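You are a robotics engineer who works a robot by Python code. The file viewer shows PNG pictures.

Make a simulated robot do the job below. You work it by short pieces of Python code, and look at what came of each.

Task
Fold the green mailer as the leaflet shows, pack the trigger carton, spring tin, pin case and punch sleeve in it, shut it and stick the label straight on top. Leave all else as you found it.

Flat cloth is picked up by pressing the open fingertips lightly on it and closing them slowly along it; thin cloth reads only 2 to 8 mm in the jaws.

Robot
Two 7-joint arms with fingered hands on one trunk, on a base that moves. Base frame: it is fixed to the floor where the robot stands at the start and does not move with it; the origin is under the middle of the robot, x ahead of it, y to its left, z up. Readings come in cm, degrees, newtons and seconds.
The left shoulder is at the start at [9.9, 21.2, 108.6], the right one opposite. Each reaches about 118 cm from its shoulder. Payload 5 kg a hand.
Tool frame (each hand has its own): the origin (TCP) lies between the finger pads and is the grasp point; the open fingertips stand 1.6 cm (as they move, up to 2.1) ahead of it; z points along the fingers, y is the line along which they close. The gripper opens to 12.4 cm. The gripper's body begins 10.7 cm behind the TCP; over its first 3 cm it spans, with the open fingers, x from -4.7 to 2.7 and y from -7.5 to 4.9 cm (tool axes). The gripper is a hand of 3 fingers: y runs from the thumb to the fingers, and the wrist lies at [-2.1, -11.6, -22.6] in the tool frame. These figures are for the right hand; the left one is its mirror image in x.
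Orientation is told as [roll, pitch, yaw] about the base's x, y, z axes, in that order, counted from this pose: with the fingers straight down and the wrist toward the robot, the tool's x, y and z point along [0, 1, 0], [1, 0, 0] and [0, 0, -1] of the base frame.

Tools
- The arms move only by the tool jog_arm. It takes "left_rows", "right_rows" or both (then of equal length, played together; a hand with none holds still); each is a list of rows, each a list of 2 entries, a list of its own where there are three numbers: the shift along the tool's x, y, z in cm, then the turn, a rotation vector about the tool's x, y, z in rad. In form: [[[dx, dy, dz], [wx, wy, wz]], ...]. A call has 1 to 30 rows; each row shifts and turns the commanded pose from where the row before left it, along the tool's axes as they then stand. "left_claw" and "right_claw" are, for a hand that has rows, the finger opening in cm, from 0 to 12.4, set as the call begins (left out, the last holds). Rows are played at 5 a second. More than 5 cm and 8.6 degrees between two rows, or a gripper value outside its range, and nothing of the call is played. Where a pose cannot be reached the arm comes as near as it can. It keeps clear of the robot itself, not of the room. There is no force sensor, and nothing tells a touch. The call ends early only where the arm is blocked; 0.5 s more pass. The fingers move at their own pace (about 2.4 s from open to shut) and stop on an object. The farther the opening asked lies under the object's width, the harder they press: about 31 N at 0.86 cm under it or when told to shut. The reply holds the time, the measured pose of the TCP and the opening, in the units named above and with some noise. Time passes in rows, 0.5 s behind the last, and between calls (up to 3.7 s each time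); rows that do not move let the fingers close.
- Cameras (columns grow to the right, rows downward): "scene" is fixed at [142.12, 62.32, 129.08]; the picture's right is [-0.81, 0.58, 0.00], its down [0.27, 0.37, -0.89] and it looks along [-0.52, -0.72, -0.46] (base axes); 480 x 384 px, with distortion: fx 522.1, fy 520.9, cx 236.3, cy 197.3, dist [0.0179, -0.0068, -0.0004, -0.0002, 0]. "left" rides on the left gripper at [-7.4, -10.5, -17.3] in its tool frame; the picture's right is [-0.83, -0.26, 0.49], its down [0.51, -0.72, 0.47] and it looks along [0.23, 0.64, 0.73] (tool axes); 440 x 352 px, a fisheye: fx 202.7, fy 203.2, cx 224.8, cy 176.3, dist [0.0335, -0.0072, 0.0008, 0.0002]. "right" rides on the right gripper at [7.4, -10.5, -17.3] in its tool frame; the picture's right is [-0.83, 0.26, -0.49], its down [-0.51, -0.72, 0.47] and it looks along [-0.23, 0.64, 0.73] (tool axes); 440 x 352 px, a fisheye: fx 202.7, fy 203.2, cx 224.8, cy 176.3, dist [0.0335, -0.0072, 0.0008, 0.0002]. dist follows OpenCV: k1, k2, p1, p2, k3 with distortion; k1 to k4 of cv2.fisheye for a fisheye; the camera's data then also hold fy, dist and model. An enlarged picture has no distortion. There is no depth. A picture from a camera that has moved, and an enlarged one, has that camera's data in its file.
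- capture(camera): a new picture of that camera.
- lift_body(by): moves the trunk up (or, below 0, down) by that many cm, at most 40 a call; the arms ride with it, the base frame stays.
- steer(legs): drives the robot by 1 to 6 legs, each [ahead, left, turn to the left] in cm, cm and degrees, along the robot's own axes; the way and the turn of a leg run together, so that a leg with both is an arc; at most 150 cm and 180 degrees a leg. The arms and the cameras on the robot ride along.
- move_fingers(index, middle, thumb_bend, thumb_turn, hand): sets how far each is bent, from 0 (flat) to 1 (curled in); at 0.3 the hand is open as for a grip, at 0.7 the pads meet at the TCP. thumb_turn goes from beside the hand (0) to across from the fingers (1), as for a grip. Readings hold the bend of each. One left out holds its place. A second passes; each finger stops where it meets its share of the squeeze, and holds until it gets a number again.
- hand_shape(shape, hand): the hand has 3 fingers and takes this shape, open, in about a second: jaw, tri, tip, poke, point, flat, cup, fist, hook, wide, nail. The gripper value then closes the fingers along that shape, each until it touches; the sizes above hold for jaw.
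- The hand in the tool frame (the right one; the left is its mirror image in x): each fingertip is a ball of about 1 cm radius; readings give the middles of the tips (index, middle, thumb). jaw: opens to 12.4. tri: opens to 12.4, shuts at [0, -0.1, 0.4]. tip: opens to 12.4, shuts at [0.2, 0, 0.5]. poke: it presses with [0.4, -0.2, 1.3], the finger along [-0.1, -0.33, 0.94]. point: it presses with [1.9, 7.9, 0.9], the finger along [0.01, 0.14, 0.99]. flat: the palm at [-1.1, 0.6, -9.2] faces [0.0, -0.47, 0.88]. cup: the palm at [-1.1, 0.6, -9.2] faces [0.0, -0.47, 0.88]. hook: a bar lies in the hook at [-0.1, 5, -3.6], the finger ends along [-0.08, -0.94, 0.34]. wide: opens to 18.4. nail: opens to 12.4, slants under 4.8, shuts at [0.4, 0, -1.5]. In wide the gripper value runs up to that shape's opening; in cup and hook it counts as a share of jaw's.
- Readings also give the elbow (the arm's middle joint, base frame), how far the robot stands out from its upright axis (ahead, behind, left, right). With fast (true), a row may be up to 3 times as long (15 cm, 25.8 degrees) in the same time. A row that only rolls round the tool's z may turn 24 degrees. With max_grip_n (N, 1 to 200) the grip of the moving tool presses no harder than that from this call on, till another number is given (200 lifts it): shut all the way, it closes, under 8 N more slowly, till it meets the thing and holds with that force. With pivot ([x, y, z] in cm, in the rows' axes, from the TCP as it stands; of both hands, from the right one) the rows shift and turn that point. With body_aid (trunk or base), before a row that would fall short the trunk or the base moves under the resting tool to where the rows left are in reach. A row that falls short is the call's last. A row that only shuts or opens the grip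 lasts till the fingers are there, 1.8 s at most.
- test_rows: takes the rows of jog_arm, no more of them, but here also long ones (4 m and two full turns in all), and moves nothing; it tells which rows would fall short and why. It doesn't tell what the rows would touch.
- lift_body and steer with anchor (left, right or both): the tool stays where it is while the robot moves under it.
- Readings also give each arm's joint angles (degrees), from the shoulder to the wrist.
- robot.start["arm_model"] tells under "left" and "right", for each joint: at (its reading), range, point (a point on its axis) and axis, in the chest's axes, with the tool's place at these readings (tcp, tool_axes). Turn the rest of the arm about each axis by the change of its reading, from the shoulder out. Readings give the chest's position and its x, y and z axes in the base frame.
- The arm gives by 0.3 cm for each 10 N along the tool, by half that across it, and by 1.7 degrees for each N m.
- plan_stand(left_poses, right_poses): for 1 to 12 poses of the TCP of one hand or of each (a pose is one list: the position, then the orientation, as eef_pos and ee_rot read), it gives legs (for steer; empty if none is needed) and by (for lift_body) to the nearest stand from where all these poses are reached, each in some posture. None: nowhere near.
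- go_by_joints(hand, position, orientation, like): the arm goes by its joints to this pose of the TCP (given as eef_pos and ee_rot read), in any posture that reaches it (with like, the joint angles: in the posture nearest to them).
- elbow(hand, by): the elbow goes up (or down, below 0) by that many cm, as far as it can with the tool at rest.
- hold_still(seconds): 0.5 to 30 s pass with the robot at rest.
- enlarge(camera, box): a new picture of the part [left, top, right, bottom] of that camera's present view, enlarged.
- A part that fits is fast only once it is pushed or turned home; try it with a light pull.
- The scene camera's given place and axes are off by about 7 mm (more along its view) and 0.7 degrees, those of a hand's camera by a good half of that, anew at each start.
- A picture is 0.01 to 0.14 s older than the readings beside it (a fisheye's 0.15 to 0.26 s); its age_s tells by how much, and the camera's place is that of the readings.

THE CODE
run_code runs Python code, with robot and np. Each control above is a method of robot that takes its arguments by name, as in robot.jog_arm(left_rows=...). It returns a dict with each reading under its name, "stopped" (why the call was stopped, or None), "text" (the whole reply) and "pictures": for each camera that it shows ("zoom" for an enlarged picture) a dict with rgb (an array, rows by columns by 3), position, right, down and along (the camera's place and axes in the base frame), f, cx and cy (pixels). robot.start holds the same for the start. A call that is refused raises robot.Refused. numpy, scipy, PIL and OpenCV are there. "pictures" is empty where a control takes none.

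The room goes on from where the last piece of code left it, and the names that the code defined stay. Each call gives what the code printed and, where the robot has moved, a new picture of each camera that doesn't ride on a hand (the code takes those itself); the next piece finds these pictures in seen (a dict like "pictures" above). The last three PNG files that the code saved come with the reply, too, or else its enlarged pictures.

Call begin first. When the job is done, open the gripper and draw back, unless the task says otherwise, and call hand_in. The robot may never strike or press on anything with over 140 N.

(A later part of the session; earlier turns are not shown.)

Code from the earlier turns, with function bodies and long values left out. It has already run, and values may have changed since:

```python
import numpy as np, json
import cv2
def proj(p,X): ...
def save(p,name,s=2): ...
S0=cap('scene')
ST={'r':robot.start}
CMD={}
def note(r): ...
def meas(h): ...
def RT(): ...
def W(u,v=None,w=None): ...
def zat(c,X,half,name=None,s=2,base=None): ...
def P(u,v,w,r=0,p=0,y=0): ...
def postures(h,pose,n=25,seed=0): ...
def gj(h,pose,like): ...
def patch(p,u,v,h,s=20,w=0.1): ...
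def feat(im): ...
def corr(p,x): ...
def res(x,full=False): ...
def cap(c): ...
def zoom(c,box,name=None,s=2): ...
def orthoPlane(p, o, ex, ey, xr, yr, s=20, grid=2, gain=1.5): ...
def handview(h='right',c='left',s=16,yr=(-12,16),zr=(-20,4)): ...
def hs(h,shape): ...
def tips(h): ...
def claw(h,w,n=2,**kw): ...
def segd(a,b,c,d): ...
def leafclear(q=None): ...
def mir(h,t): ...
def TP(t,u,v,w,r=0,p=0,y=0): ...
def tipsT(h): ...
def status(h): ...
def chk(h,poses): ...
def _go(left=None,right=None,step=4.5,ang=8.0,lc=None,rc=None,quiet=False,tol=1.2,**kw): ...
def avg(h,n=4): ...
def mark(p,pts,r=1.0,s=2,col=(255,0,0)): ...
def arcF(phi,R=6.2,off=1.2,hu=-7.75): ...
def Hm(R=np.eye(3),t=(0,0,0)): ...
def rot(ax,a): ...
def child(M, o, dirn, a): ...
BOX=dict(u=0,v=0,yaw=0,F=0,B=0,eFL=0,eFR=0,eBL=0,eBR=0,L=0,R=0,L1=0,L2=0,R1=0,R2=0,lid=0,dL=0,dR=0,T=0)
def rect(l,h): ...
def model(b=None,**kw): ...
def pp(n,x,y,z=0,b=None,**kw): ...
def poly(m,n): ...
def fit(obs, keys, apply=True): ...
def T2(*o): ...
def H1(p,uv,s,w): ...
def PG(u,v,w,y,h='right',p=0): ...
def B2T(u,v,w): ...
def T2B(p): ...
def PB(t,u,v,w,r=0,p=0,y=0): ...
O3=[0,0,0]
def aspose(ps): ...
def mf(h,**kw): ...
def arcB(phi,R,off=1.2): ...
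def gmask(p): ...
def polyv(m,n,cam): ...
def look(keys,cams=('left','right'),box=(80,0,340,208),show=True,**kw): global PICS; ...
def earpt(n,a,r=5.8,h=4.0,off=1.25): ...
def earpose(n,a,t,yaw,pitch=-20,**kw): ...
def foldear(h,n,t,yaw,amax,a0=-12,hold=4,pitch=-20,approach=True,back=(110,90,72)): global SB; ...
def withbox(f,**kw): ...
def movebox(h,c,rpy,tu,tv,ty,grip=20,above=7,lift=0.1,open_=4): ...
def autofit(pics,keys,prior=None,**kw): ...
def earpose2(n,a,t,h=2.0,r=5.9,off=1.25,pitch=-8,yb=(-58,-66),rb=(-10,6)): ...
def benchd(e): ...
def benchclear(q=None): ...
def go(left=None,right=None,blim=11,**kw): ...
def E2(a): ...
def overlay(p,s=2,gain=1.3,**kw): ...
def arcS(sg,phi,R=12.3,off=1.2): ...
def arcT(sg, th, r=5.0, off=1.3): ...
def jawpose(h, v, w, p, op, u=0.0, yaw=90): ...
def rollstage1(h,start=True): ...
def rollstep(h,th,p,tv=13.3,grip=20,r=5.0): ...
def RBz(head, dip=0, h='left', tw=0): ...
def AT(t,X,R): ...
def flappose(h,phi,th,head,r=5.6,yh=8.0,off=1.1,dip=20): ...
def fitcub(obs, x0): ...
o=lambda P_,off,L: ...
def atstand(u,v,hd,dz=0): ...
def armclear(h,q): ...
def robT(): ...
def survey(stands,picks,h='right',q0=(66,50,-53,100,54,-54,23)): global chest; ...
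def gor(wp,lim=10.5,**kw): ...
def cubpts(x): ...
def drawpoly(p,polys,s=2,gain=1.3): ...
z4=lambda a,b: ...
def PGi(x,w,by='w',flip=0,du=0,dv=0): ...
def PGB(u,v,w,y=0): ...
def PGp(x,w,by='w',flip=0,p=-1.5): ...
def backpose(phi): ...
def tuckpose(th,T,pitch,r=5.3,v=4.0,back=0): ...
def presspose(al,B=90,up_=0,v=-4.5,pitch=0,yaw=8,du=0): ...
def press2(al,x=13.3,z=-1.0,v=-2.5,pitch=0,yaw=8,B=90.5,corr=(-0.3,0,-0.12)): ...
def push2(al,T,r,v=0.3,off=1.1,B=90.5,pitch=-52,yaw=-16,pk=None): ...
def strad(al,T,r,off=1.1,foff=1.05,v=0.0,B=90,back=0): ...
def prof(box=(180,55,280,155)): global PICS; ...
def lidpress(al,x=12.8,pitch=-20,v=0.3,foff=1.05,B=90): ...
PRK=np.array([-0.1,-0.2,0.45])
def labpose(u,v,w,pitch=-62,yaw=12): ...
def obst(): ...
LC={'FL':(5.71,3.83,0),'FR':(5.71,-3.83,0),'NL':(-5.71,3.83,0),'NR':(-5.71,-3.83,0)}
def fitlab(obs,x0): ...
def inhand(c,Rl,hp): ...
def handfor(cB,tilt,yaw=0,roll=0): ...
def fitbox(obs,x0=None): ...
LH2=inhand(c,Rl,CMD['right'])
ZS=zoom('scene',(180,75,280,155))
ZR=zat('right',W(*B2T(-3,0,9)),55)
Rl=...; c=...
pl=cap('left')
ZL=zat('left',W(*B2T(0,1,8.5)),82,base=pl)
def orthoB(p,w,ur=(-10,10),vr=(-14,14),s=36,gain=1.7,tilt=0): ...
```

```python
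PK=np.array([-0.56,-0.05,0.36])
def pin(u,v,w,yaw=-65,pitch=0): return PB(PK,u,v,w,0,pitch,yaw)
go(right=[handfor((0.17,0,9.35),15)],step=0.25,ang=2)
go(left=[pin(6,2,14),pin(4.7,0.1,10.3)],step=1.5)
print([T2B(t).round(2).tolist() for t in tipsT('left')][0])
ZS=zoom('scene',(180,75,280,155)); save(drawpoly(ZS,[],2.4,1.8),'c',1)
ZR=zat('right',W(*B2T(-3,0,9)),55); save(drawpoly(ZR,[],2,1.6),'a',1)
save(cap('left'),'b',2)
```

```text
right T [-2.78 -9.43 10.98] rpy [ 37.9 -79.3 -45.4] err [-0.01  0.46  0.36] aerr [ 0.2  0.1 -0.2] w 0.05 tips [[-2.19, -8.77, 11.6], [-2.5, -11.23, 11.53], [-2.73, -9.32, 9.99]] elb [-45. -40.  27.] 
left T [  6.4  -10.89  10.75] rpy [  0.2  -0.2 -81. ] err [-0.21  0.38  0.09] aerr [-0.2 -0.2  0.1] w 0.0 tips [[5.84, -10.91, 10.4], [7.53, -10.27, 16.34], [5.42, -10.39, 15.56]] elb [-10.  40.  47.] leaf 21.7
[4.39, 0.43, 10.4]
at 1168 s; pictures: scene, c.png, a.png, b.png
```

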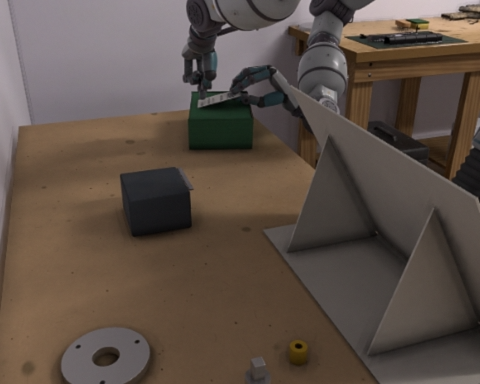

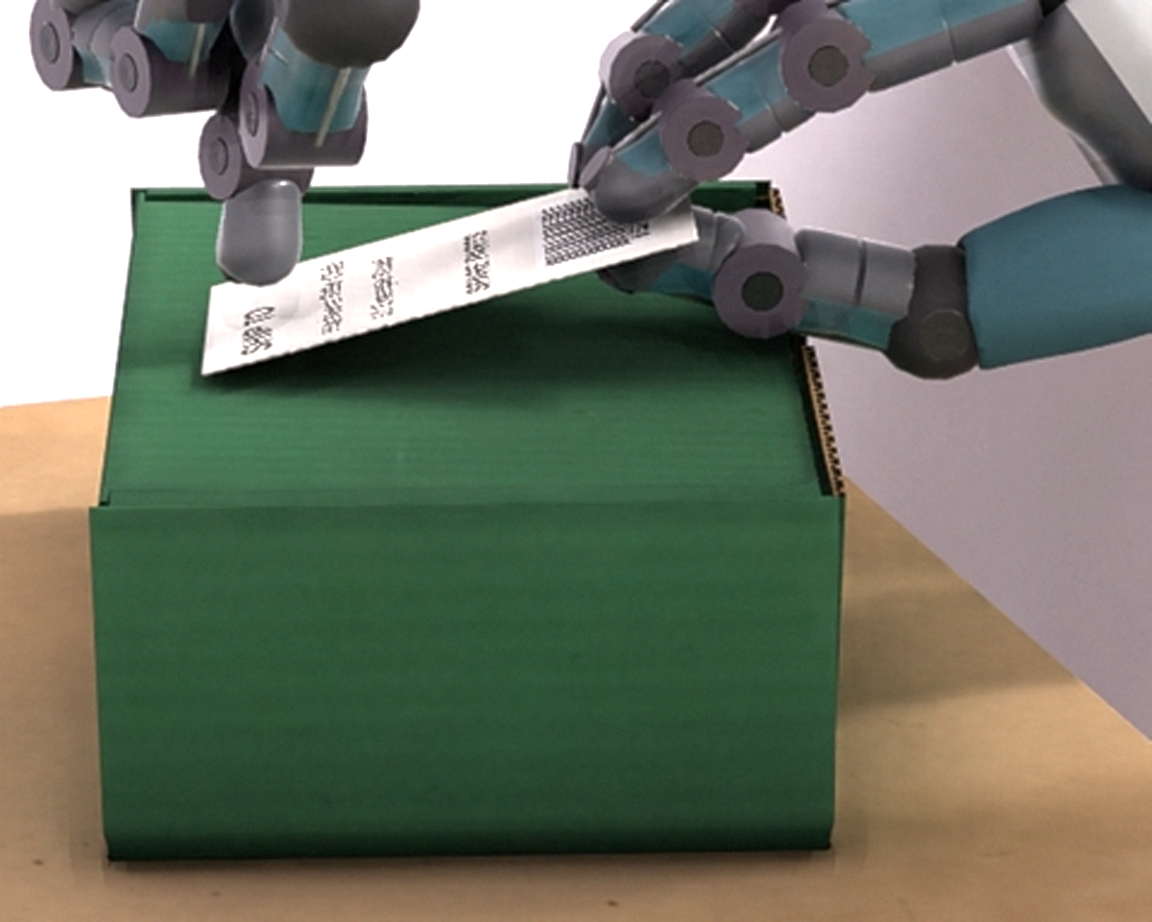

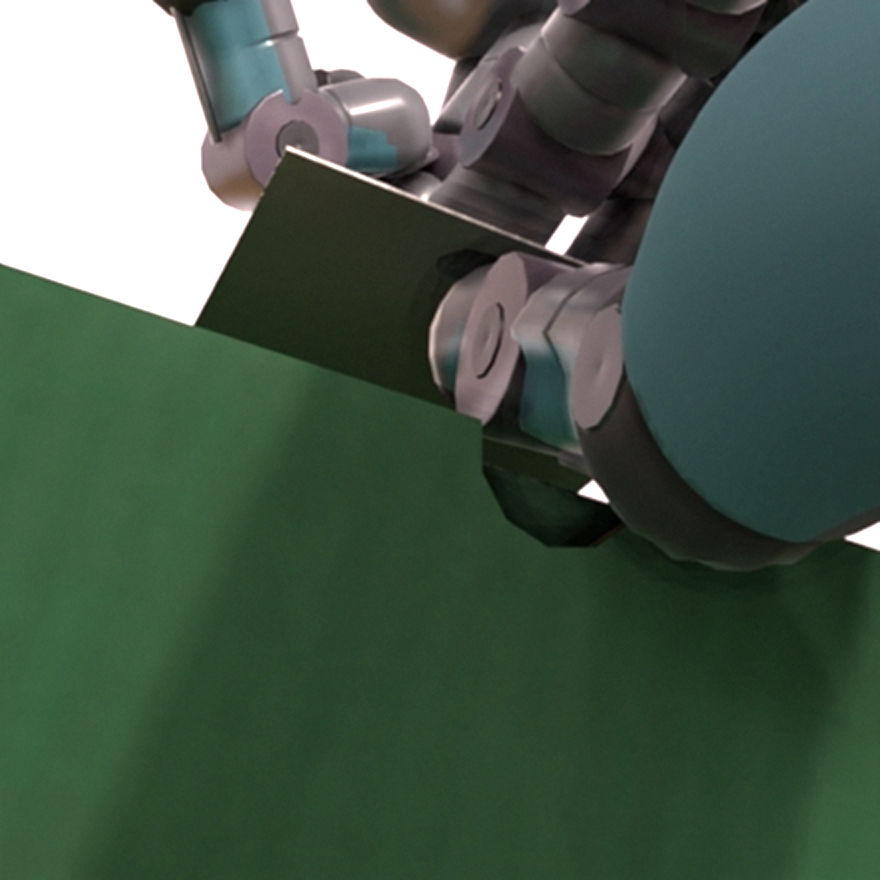

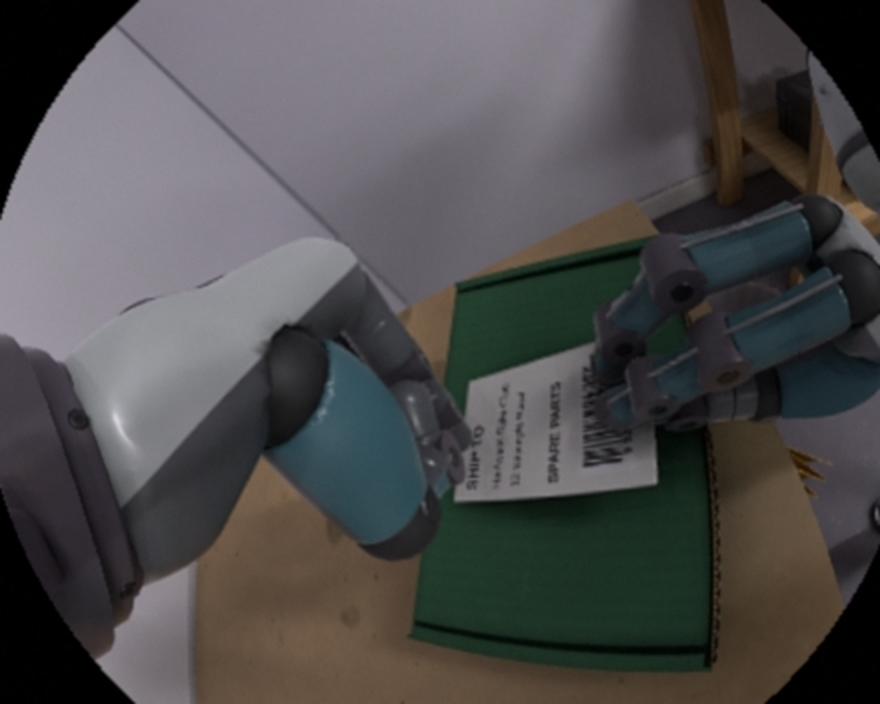

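```python
go(left=[pin(5.0,-0.2,9.7),pin(5.0,-0.2,8.85)],step=0.25)
tips('left'); print([T2B(t).round(2).tolist() for t in tipsT('left')][0])
ZS=zoom('scene',(180,75,280,155)); save(drawpoly(ZS,[],2.4,1.8),'c',1)
pl=cap('left'); ZL=zat('left',W(*B2T(0,1,8.5)),95,base=pl); save(orthoB(ZL,8.0),'a',1)
```

```text
left T [  6.83 -11.46   9.71] rpy [  0.2  -0.4 -80.8] err [0.02 0.18 0.5 ] aerr [-0.4 -0.3  0.3] w 0.0 tips [[6.42, -11.64, 9.34], [7.96, -10.82, 15.3], [5.88, -11.12, 14.62]] elb [-11.  39.  46.] leaf 21.4
left poke 0.0 [0.71, 0.93, 1.0, 1.0] [[-0.44, 0.1, 0.37], [1.23, -0.42, -5.59], [-0.87, -0.46, -4.92]]
[5.15, -0.11, 9.34]
at 1170 s; pictures: scene, c.png, a.png
```

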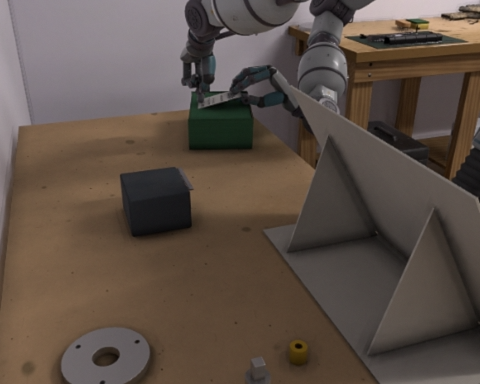

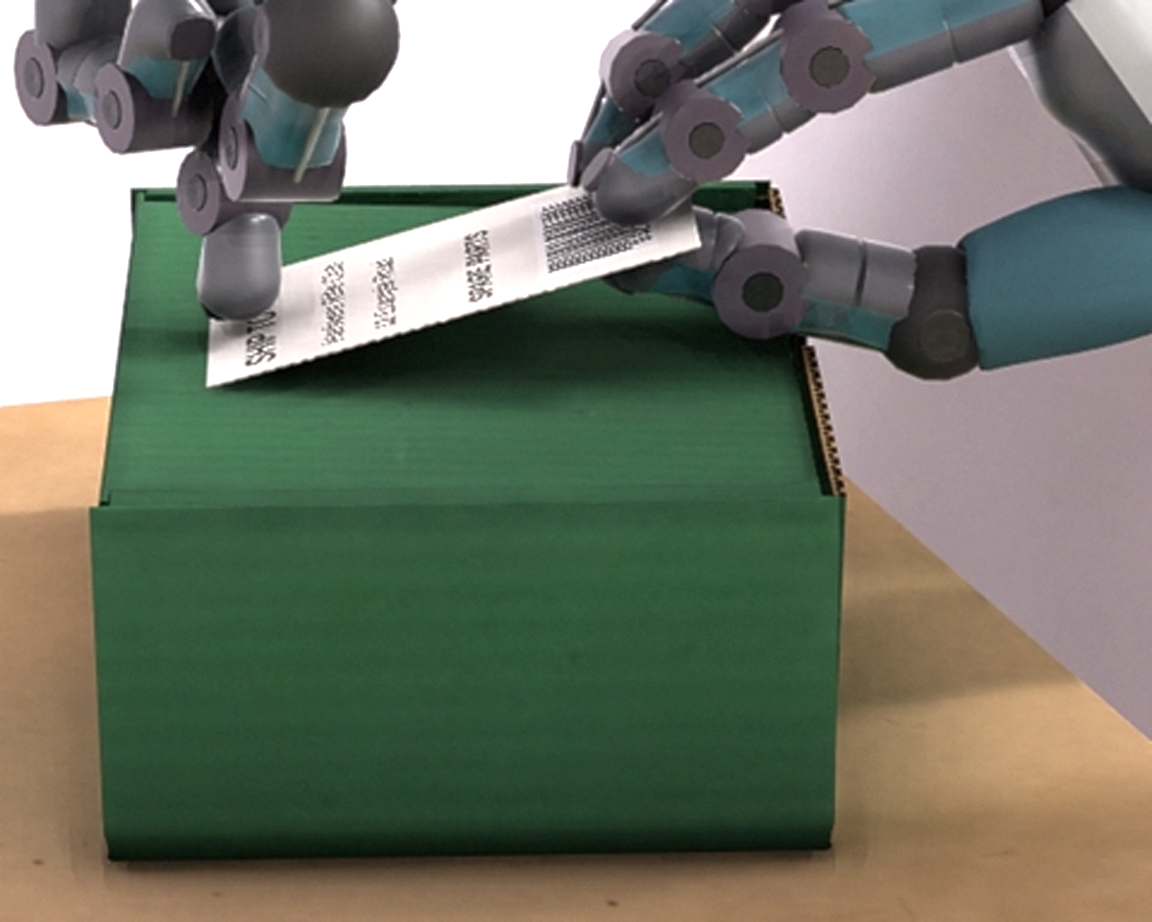

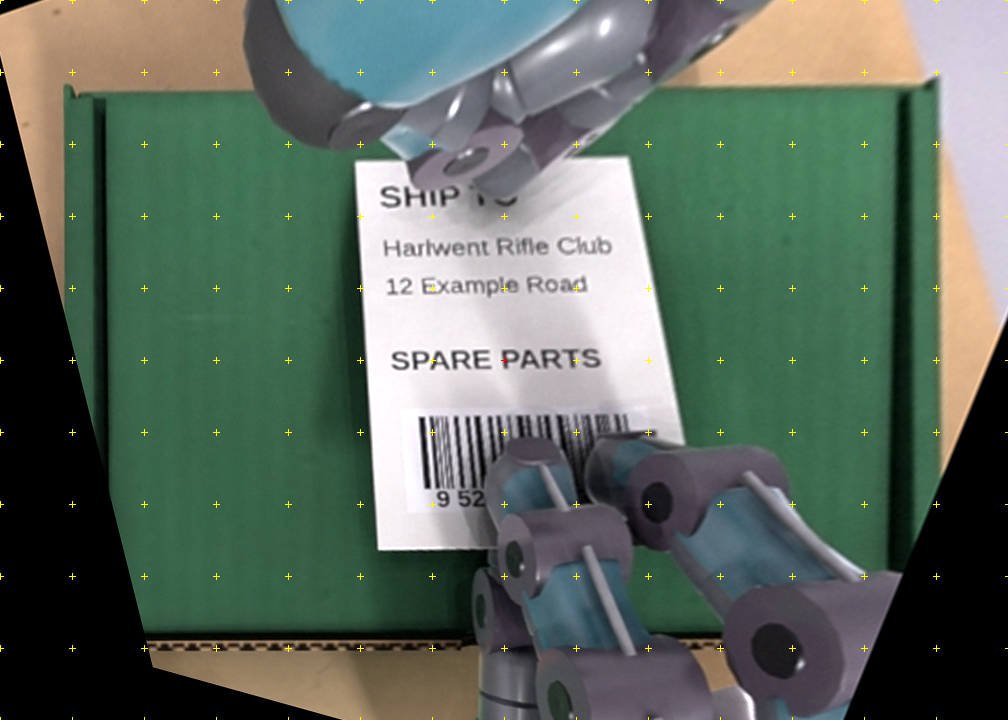

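```python
p0,R0=CMD['right']; ub=RT()@rot([0,0,1],BOX['yaw'])@np.array([1,0,0.])
go(right=[(p0+[0,0,0.1*i],R0) for i in (1,2,3,4,4,4)],rc=1.2,max_grip_n=200,step=1)
tips('right')
ZS0=zoom('scene',(180,75,280,155))
go(right=[(p0+[0,0,0.4]-ub*4.0,R0)],step=0.3)
ZS=zoom('scene',(180,75,280,155)); save(np.hstack([drawpoly(z,[],1.5,1.8) for z in (ZS0,ZS)]),'c',1)
status('left')
pl=cap('left'); ZL=zat('left',W(*B2T(0,1,8.5)),95,base=pl); save(orthoB(ZL,8.0),'a',1)
```

```text
right T [-2.75 -9.45 11.45] rpy [ 38.  -79.3 -45.6] err [0.01 0.44 0.43] aerr [ 12.2 -81.6 -25.7] w 1.26 tips [[-3.76, -9.0, 12.52], [-4.1, -11.15, 11.25], [-1.38, -9.36, 11.29]] elb [-45. -40.  27.] 
right jaw 1.26 [0.68, 0.67, 0.64, 1.0] [[0.88, 1.18, 0.43], [-1.63, 1.36, 0.48], [0.09, -1.38, 0.1]]
right T [-6.72 -8.4  11.2 ] rpy [ 36.  -79.6 -43.3] err [-0.11  0.37  0.18] aerr [ 12.  -81.5 -25.1] w 1.08 tips [[-8.11, -8.07, 12.36], [-8.16, -10.08, 11.06], [-4.98, -8.58, 11.2]] elb [-46. -40.  27.] 
left T [  6.74 -11.59   9.5 ] rpy [  0.2  -0.4 -80.9] err [-0.08  0.05  0.29] aerr [-82.8  -0.3 -25.4] w 0.0 tips [[6.23, -11.91, 9.63], [9.43, -6.55, 10.01], [7.21, -6.54, 9.65]] elb [-11.  39.  46.] leaf 21.4
at 1175 s; pictures: scene, c.png, a.png
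```

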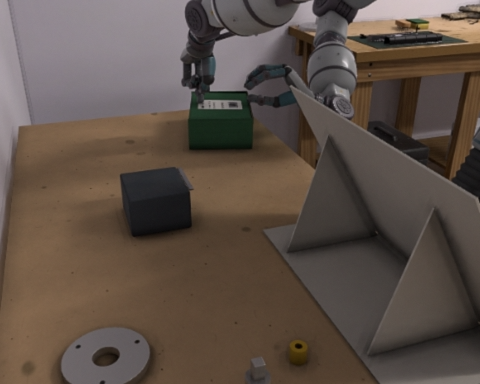

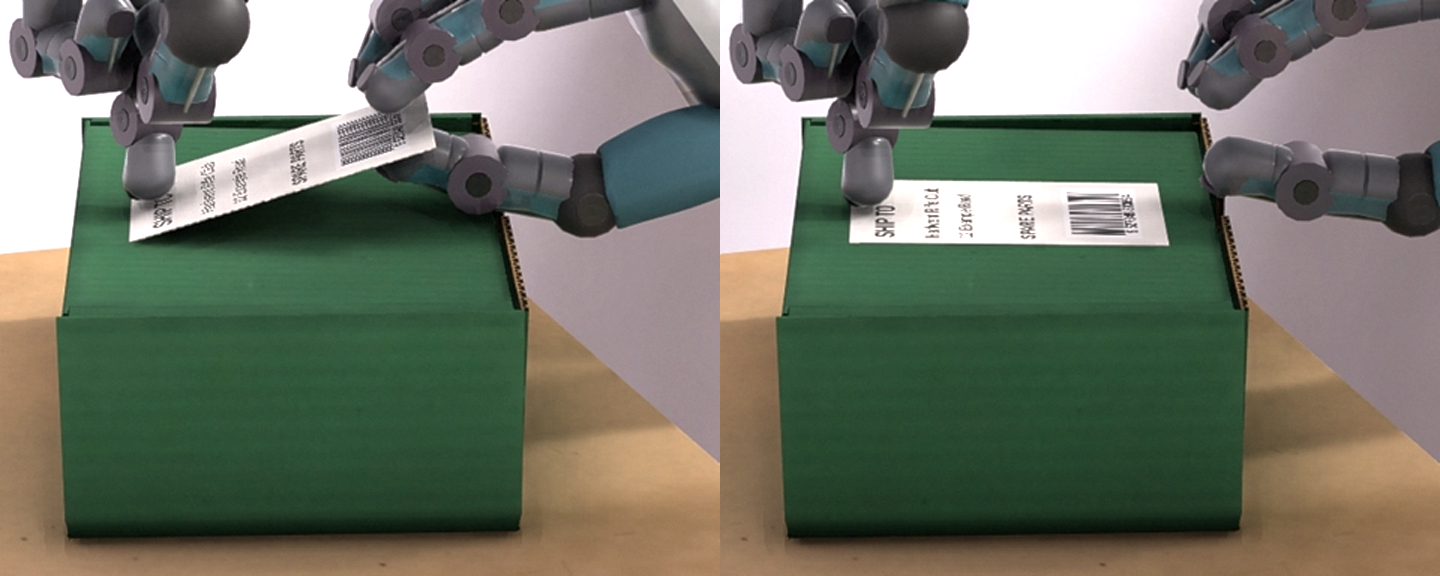

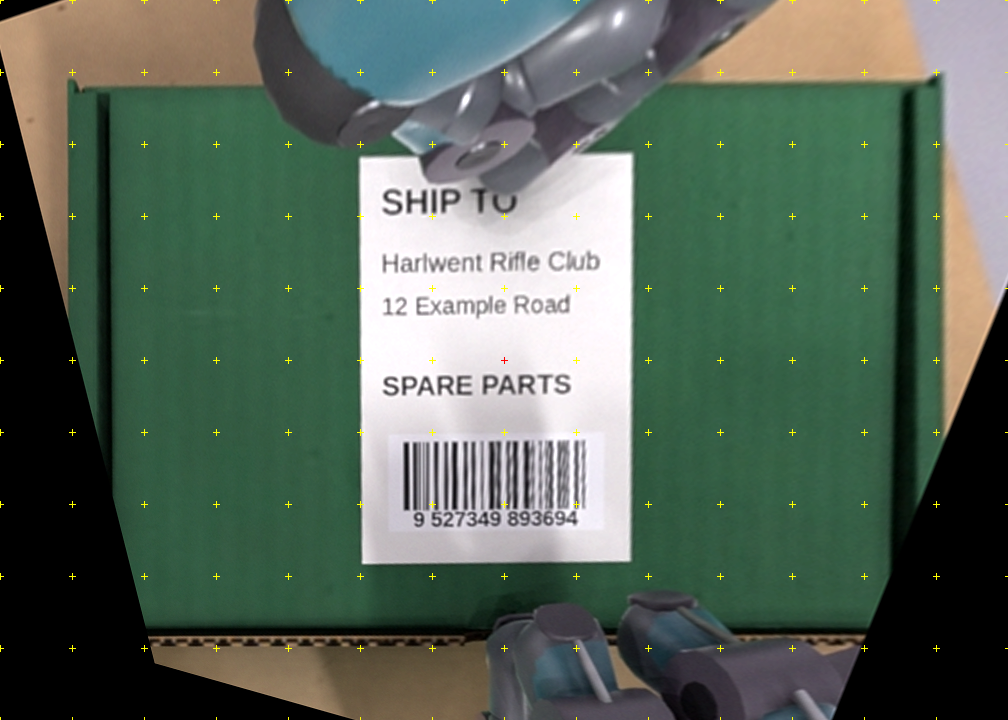

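```python
Rh=R0; R0=np.array([[0,1,0],[1,0,0],[0,0,-1.]]).T
status('left'); status('right')
ph=CMD['right'][0]
go(right=[(ph-ub*3+[0,0,2],Rh),PB(PRK,-13,-9,18,0,-55,10)],step=2,ang=5)
print(ST['r']['right_joint angles'])
```

```text
left T [  6.74 -11.59   9.5 ] rpy [  0.2  -0.4 -80.9] err [-0.08  0.05  0.29] aerr [-0.4 -0.3  0.2] w 0.0 tips [[6.4, -11.89, 9.08], [7.86, -10.95, 15.09], [5.73, -11.27, 14.46]] elb [-11.  39.  46.] leaf 21.4
right T [-6.72 -8.4  11.2 ] rpy [ 36.  -79.6 -43.3] err [-0.11  0.37  0.18] aerr [-0.3  0.1  0.1] w 1.08 tips [[-5.93, -7.87, 12.77], [-6.27, -10.21, 12.4], [-6.51, -8.28, 9.47]] elb [-46. -40.  27.] 
right T [-13.87 -14.91  18.46] rpy [ -0.6 -55.   -5.4] err [-0.14  0.1   0.04] aerr [-0.3  0.   0.2] w 1.08 tips [[-12.48, -14.24, 19.47], [-12.81, -16.61, 19.39], [-14.42, -14.86, 16.91]] elb [-57. -49.  43.] 
[57.3, 82.1, -91.3, 139.2, -58.3, -74.3, 117.2]
at 1177 s; pictures: scene
```

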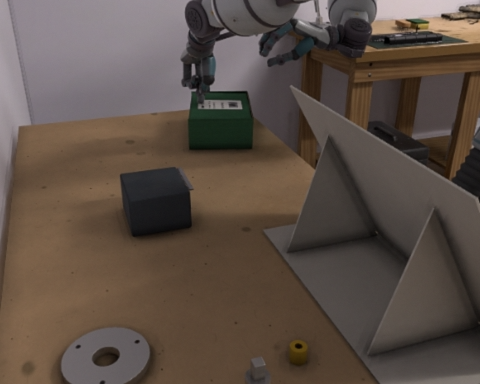

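```python
def wc(u): return 9.08+(u-5)*0.032
cur=(5.0,-0.2)
for u,v in ((0.1,0.1),(4.4,2.7),(4.4,-2.6),(0.1,-2.6),(-4.2,-2.6),(-4.2,0.1),(-4.2,2.7),(0.1,2.7),(0.1,0.1)):
    go(left=[pin(*cur,wc(cur[0])+0.9),pin(u,v,wc(u)+0.9)],step=1.5,quiet=True)
    go(left=[pin(u,v,wc(u)-0.45)],step=0.3,quiet=True)
    note(robot.hold_still(seconds=1.2))
    print((u,v),T2B(tipsT('left')[0]).round(2),'give',round(float(meas('left')[0][2]-CMD['left'][0][2]),2)); cur=(u,v)
go(left=[pin(*cur,wc(0)+1.5),pin(6,5,15),pin(10,7,17)],step=1.5)
pl=cap('left'); ZL=zat('left',W(*B2T(0,1,8.5)),92,base=pl); save(orthoB(ZL,8.0),'a',1); save(drawpoly(ZL,[],2.2,1.6),'b',1)
ZS=zoom('scene',(180,80,270,152)); save(drawpoly(ZS,[],2,1.8),'c',1)
```

```text
(0.1, 0.1) [0.09 0.09 8.87] give 0.49
(4.4, 2.7) [4.28 2.88 9.14] give 0.52
(4.4, -2.6) [ 4.32 -2.6   9.  ] give 0.48
(0.1, -2.6) [ 0.07 -2.61  8.9 ] give 0.49
(-4.2, -2.6) [-4.09 -2.59  8.75] give 0.45
(-4.2, 0.1) [-4.1   0.28  8.88] give 0.5
(-4.2, 2.7) [-4.15  2.82  8.87] give 0.54
(0.1, 2.7) [-0.02  2.77  8.92] give 0.49
(0.1, 0.1) [0.15 0.06 9.08] give 0.52
left T [13.58 -6.21 17.22] rpy [ -0.1  -0.2 -81.4] err [-0.04 -0.09 -0.14] aerr [-0.2  0.1 -0.3] w 0.0 tips [[13.14, -6.43, 16.83], [14.74, -5.59, 22.81], [12.68, -5.9, 22.21]] elb [-10.  42.  49.] leaf 21.9
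at 1216 s; pictures: scene, a.png, b.png, c.png
```

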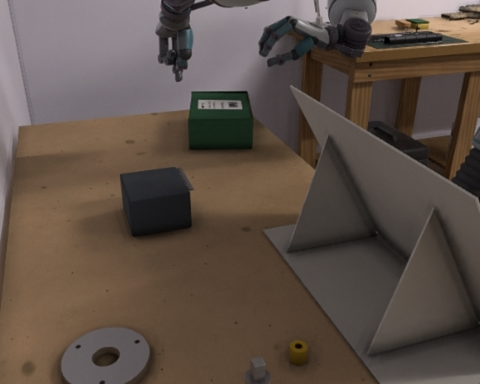

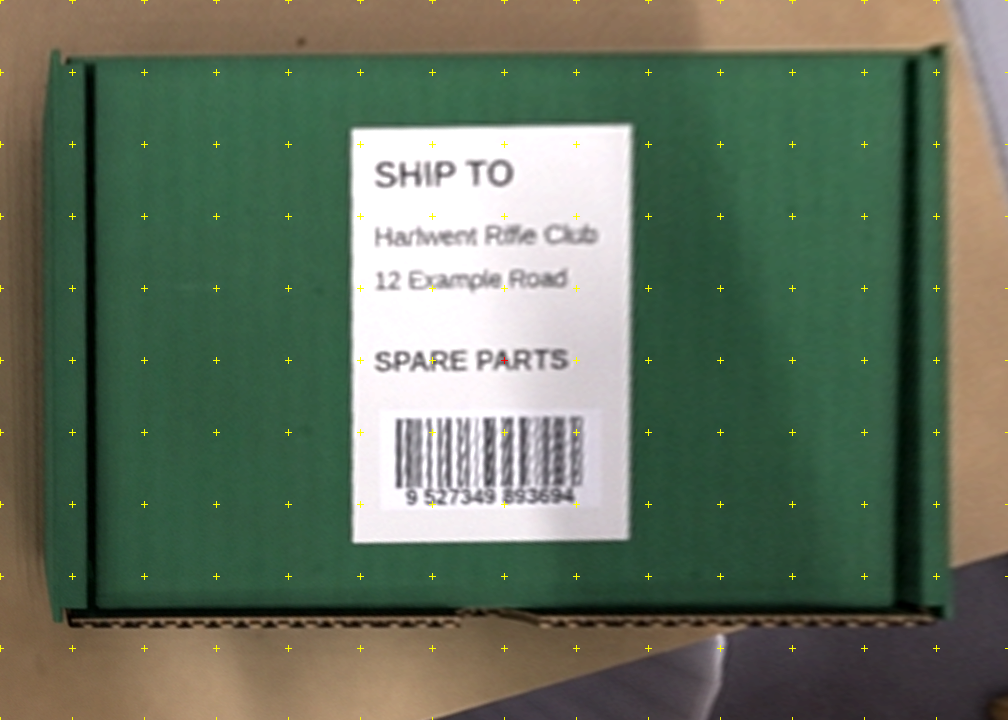

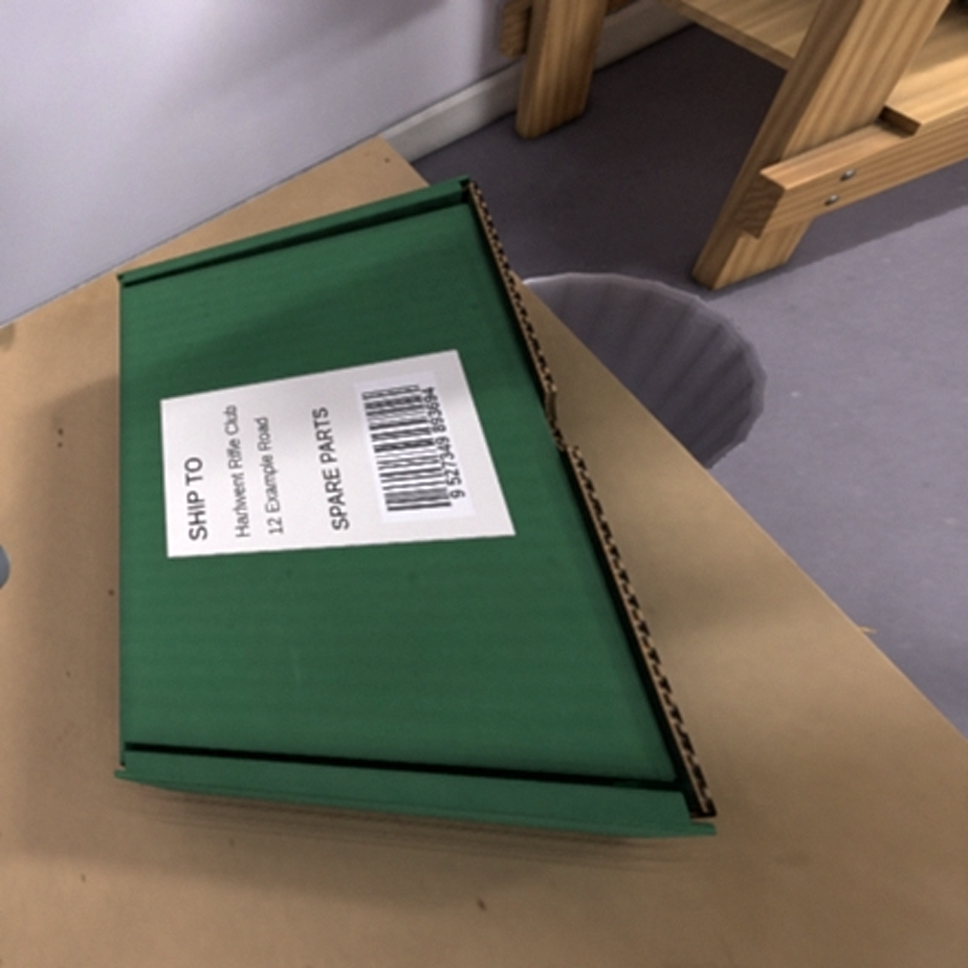

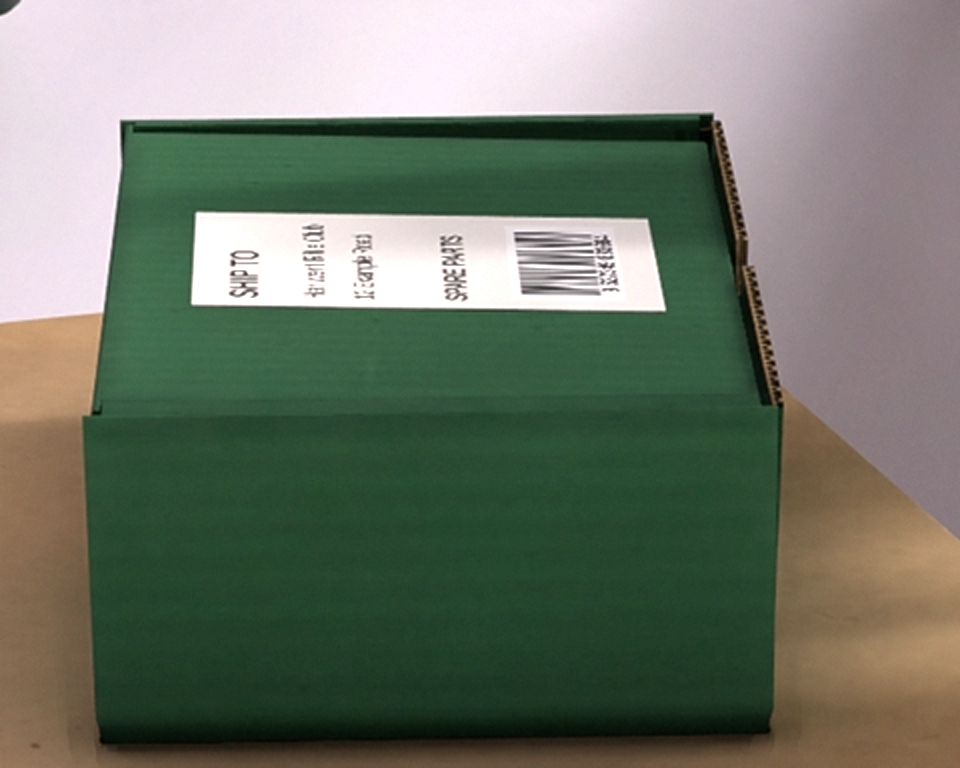

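```python
zb=(180,80,270,152); A=zoom('scene',zb)
go(left=[pin(2,2,13),pin(-4.2,2.4,wc(-4.2)+0.9)],step=2,quiet=True)
go(left=[pin(-4.2,2.4,wc(-4.2)-0.25)],step=0.3,quiet=True)
go(left=[pin(-2.6,2.4,wc(-2.6)-0.25)],step=0.3)
go(left=[pin(-2.6,2.4,wc(-2.6)+1.5),pin(6,5,15),pin(10,7,17)],step=1.5,quiet=True)
B_=zoom('scene',zb)
save(np.hstack([drawpoly(z,[],1.5,1.8) for z in (A,B_)]),'a',1)
d=np.abs(A['rgb'].astype(int)-B_['rgb'].astype(int)).sum(2); save(np.clip(np.stack([d]*3,-1)*2,0,255).astype(np.uint8),'b',1.8)
```

```text
left T [-0.08 -6.98  9.24] rpy [ -0.2  -0.3 -81.3] err [-0.32  0.05  0.29] aerr [-0.3  0.2 -0.2] w 0.0 tips [[-0.58, -7.12, 8.84], [1.09, -6.35, 14.82], [-1.03, -6.63, 14.32]] elb [-10.  44.  50.] leaf 22.0
at 1225 s; pictures: scene, a.png, b.png
```

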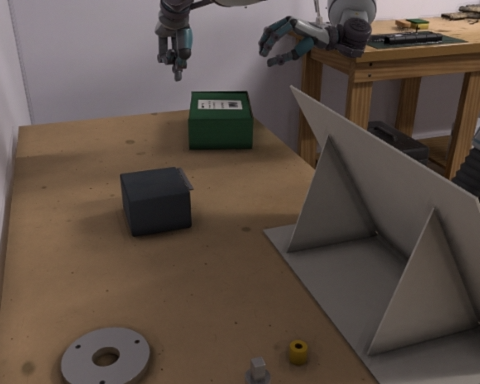

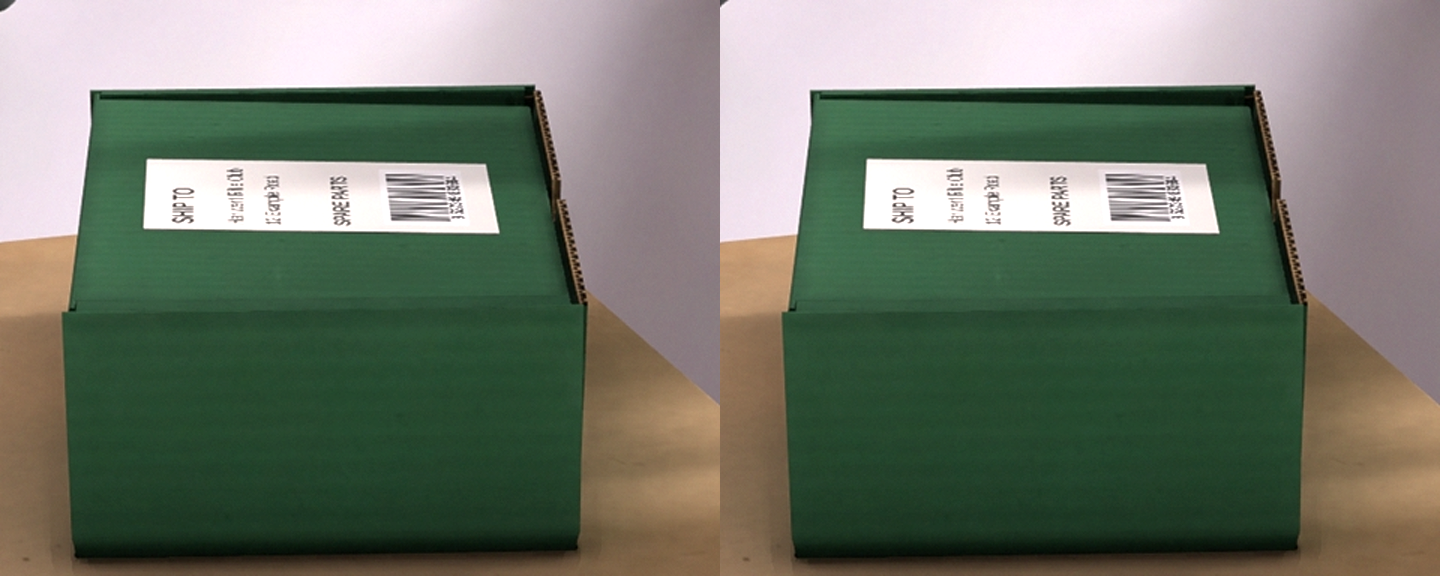

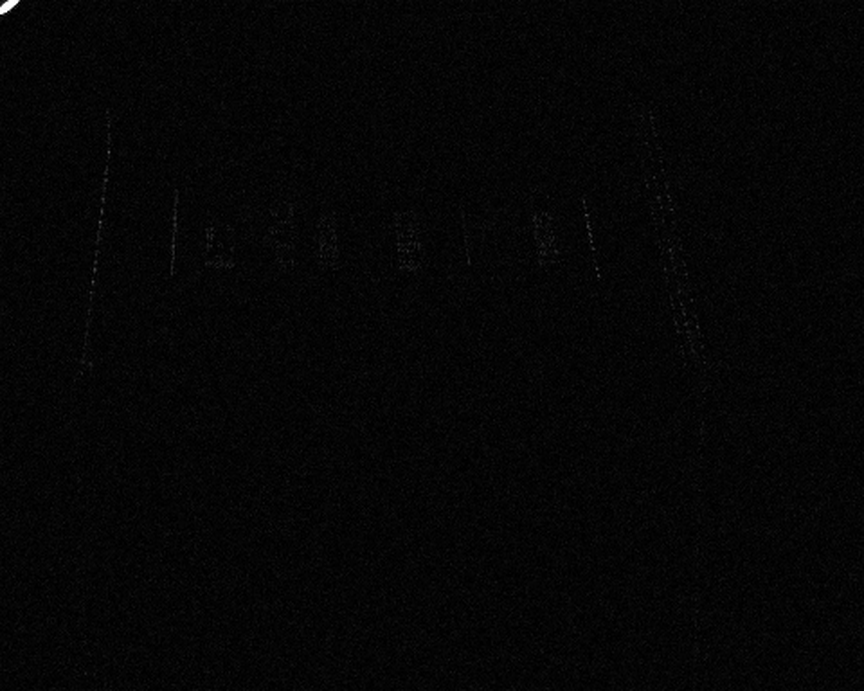

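```python
go(left=[pin(5,4,13)],step=2,quiet=True)
for i,u in enumerate((0.1,2.5,4.9,-2.3,-4.7)):
    a,b=(3.2,-3.0)
    go(left=[pin(u,a,wc(u)+0.9)],step=1.5,quiet=True)
    go(left=[pin(u,a,wc(u)-0.3)],step=0.4,quiet=True)
    go(left=[pin(u,b,wc(u)-0.3)],step=0.6,quiet=True)
    g=round(float(meas('left')[0][2]-CMD['left'][0][2]),2)
    go(left=[pin(u,b,wc(u)+1.0)],step=0.6,quiet=True)
    C_=zoom('scene',zb); dd=np.abs(A['rgb'][330:380].astype(int)-C_['rgb'][330:380].astype(int)).sum(2)
    print(u,'give',g,'box foot changed px',int((dd>60).sum()))
    if (dd>60).sum()>600: break
go(left=[pin(2,2,13),pin(10,7,17)],step=1.5,quiet=True)
note(robot.hold_still(seconds=1))
C_=zoom('scene',zb); save(np.hstack([drawpoly(z,[],1.5,1.8) for z in (A,C_)]),'a',1)
pl=cap('left'); ZL=zat('left',W(*B2T(0,1,8.5)),92,base=pl); save(orthoB(ZL,8.0),'b',1)
```

```text
0.1 give 0.45 box foot changed px 0
2.5 give 0.51 box foot changed px 0
4.9 give 0.29 box foot changed px 0
-2.3 give 0.31 box foot changed px 0
-4.7 give 0.42 box foot changed px 0
at 1262 s; pictures: scene, a.png, b.png
```

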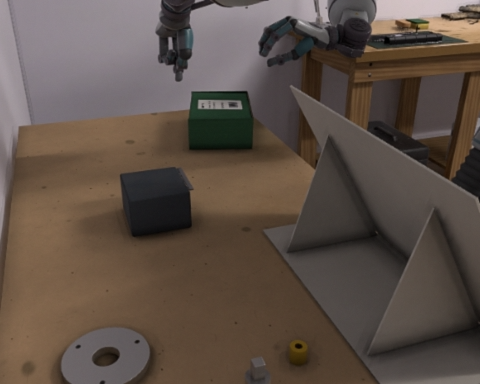

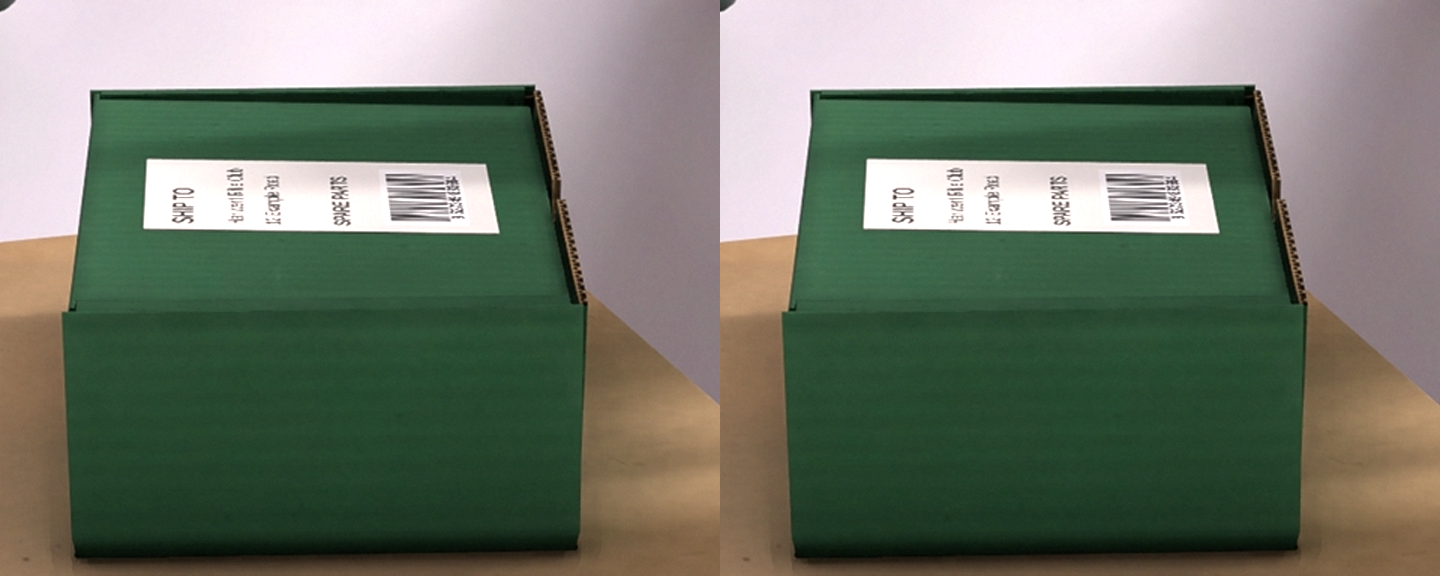

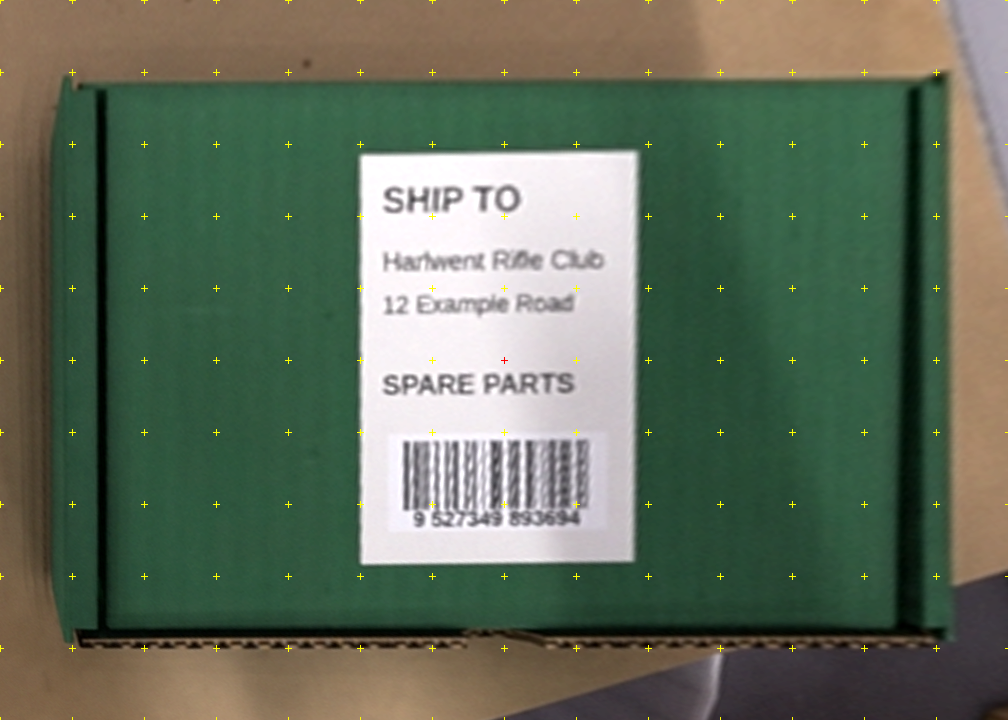

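```python
go(left=[PB(O3,9,14,27,0,-10,-55),P(12,25,42,0,-35,-35),P(9,42,50,0,-60,-5)],step=3.5,quiet=True)
hs('left','jaw'); claw('left',12.0,3,max_grip_n=200)
go(right=[P(-12,-22,30,0,-50,-5)],step=3,rc=12.0,quiet=True)
note(robot.hold_still(seconds=30))
status('left'); status('right')
F=cap('scene'); S0=robot.start['pictures']['scene']
save(np.hstack([S0['rgb'],F['rgb']]),'a',1.6)
d=np.abs(S0['rgb'].astype(int)-F['rgb'].astype(int)).sum(2); save(np.clip(np.stack([d]*3,-1)*2,0,255).astype(np.uint8),'b',2)
D_=zoom('scene',zb); save(np.hstack([drawpoly(z,[],1.5,1.8) for z in (C_,D_)]),'c',1)
```

```text
Traceback (most recent call last):
  File "code206", line 3, in <module>
    go(right=[P(-12,-22,30,0,-50,-5)],step=3,rc=12.0,quiet=True)
    ~~^^^^^^^^^^^^^^^^^^^^^^^^^^^^^^^^^^^^^^^^^^^^^^^^^^^^^^^^^^
  File "code82", line 16, in go
    return _goL(left=left,right=right,**kw)
  File "code23", line 16, in go
    return _go(left=left,right=right,**kw)
  File "code24", line 17, in _go
    if not t['text'].startswith('every row is in reach'): raise Exception('TEST: '+t['text'])
                                                          ^^^^^^^^^^^^^^^^^^^^^^^^^^^^^^^^^^^
Exception: TEST: right hand would fall short: row 5 (row 5: joint 4 at its end (1 is at the shoulder); short by 2.7 cm and 1.0 degrees; the last pose is in reach with the trunk moved by 5.0 cm; with body_aid the robot looks for a place from which the rows are in reach)
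right fingertips at the last pose, as now bent (base frame): [[53.1, -54.2, 111.0], [52.2, -56.4, 111.0], [50.9, -54.1, 108.6]]
at 1269 s; pictures: scene
```

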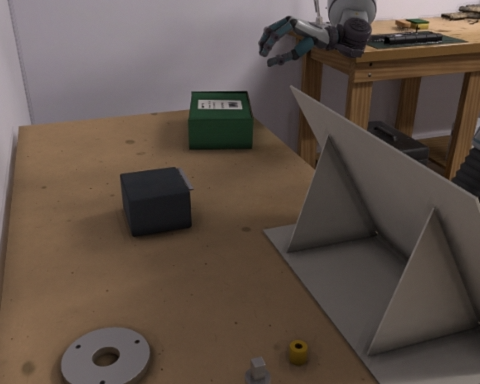

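```python
go(right=[P(-7,-16,26,0,-55,-5),P(2,-16,40,0,-62,-5)],step=3,rc=12.0,quiet=True)
note(robot.hold_still(seconds=30))
status('left'); status('right')
F=cap('scene'); S0=robot.start['pictures']['scene']
save(np.hstack([S0['rgb'],F['rgb']]),'a',1.6)
d=np.abs(S0['rgb'].astype(int)-F['rgb'].astype(int)).sum(2); save(np.clip(np.stack([d]*3,-1)*2,0,255).astype(np.uint8),'b',2)
D_=zoom('scene',zb); save(np.hstack([drawpoly(z,[],1.5,1.8) for z in (C_,D_)]),'c',1)
```

```text
left T [ 8.86 42.49 49.99] rpy [ -0.5 -60.1  -4.6] err [-0.14  0.49 -0.01] aerr [-0.3 -0.1 -0.1] w 11.6 tips [[12.49, 41.38, 55.26], [12.99, 43.74, 55.82], [5.64, 42.69, 43.78]] elb [-39.  85.  49.] leaf 21.9
right T [  2.15 -15.6   40.12] rpy [ -0.2 -62.   -4.9] err [0.15 0.4  0.12] aerr [-0.1  0.  -0.1] w 11.59 tips [[5.78, -14.98, 46.05], [5.72, -17.51, 46.05], [-0.86, -15.36, 33.78]] elb [-53. -49.  46.]
at 1301 s; pictures: scene, a.png, b.png, c.png
```

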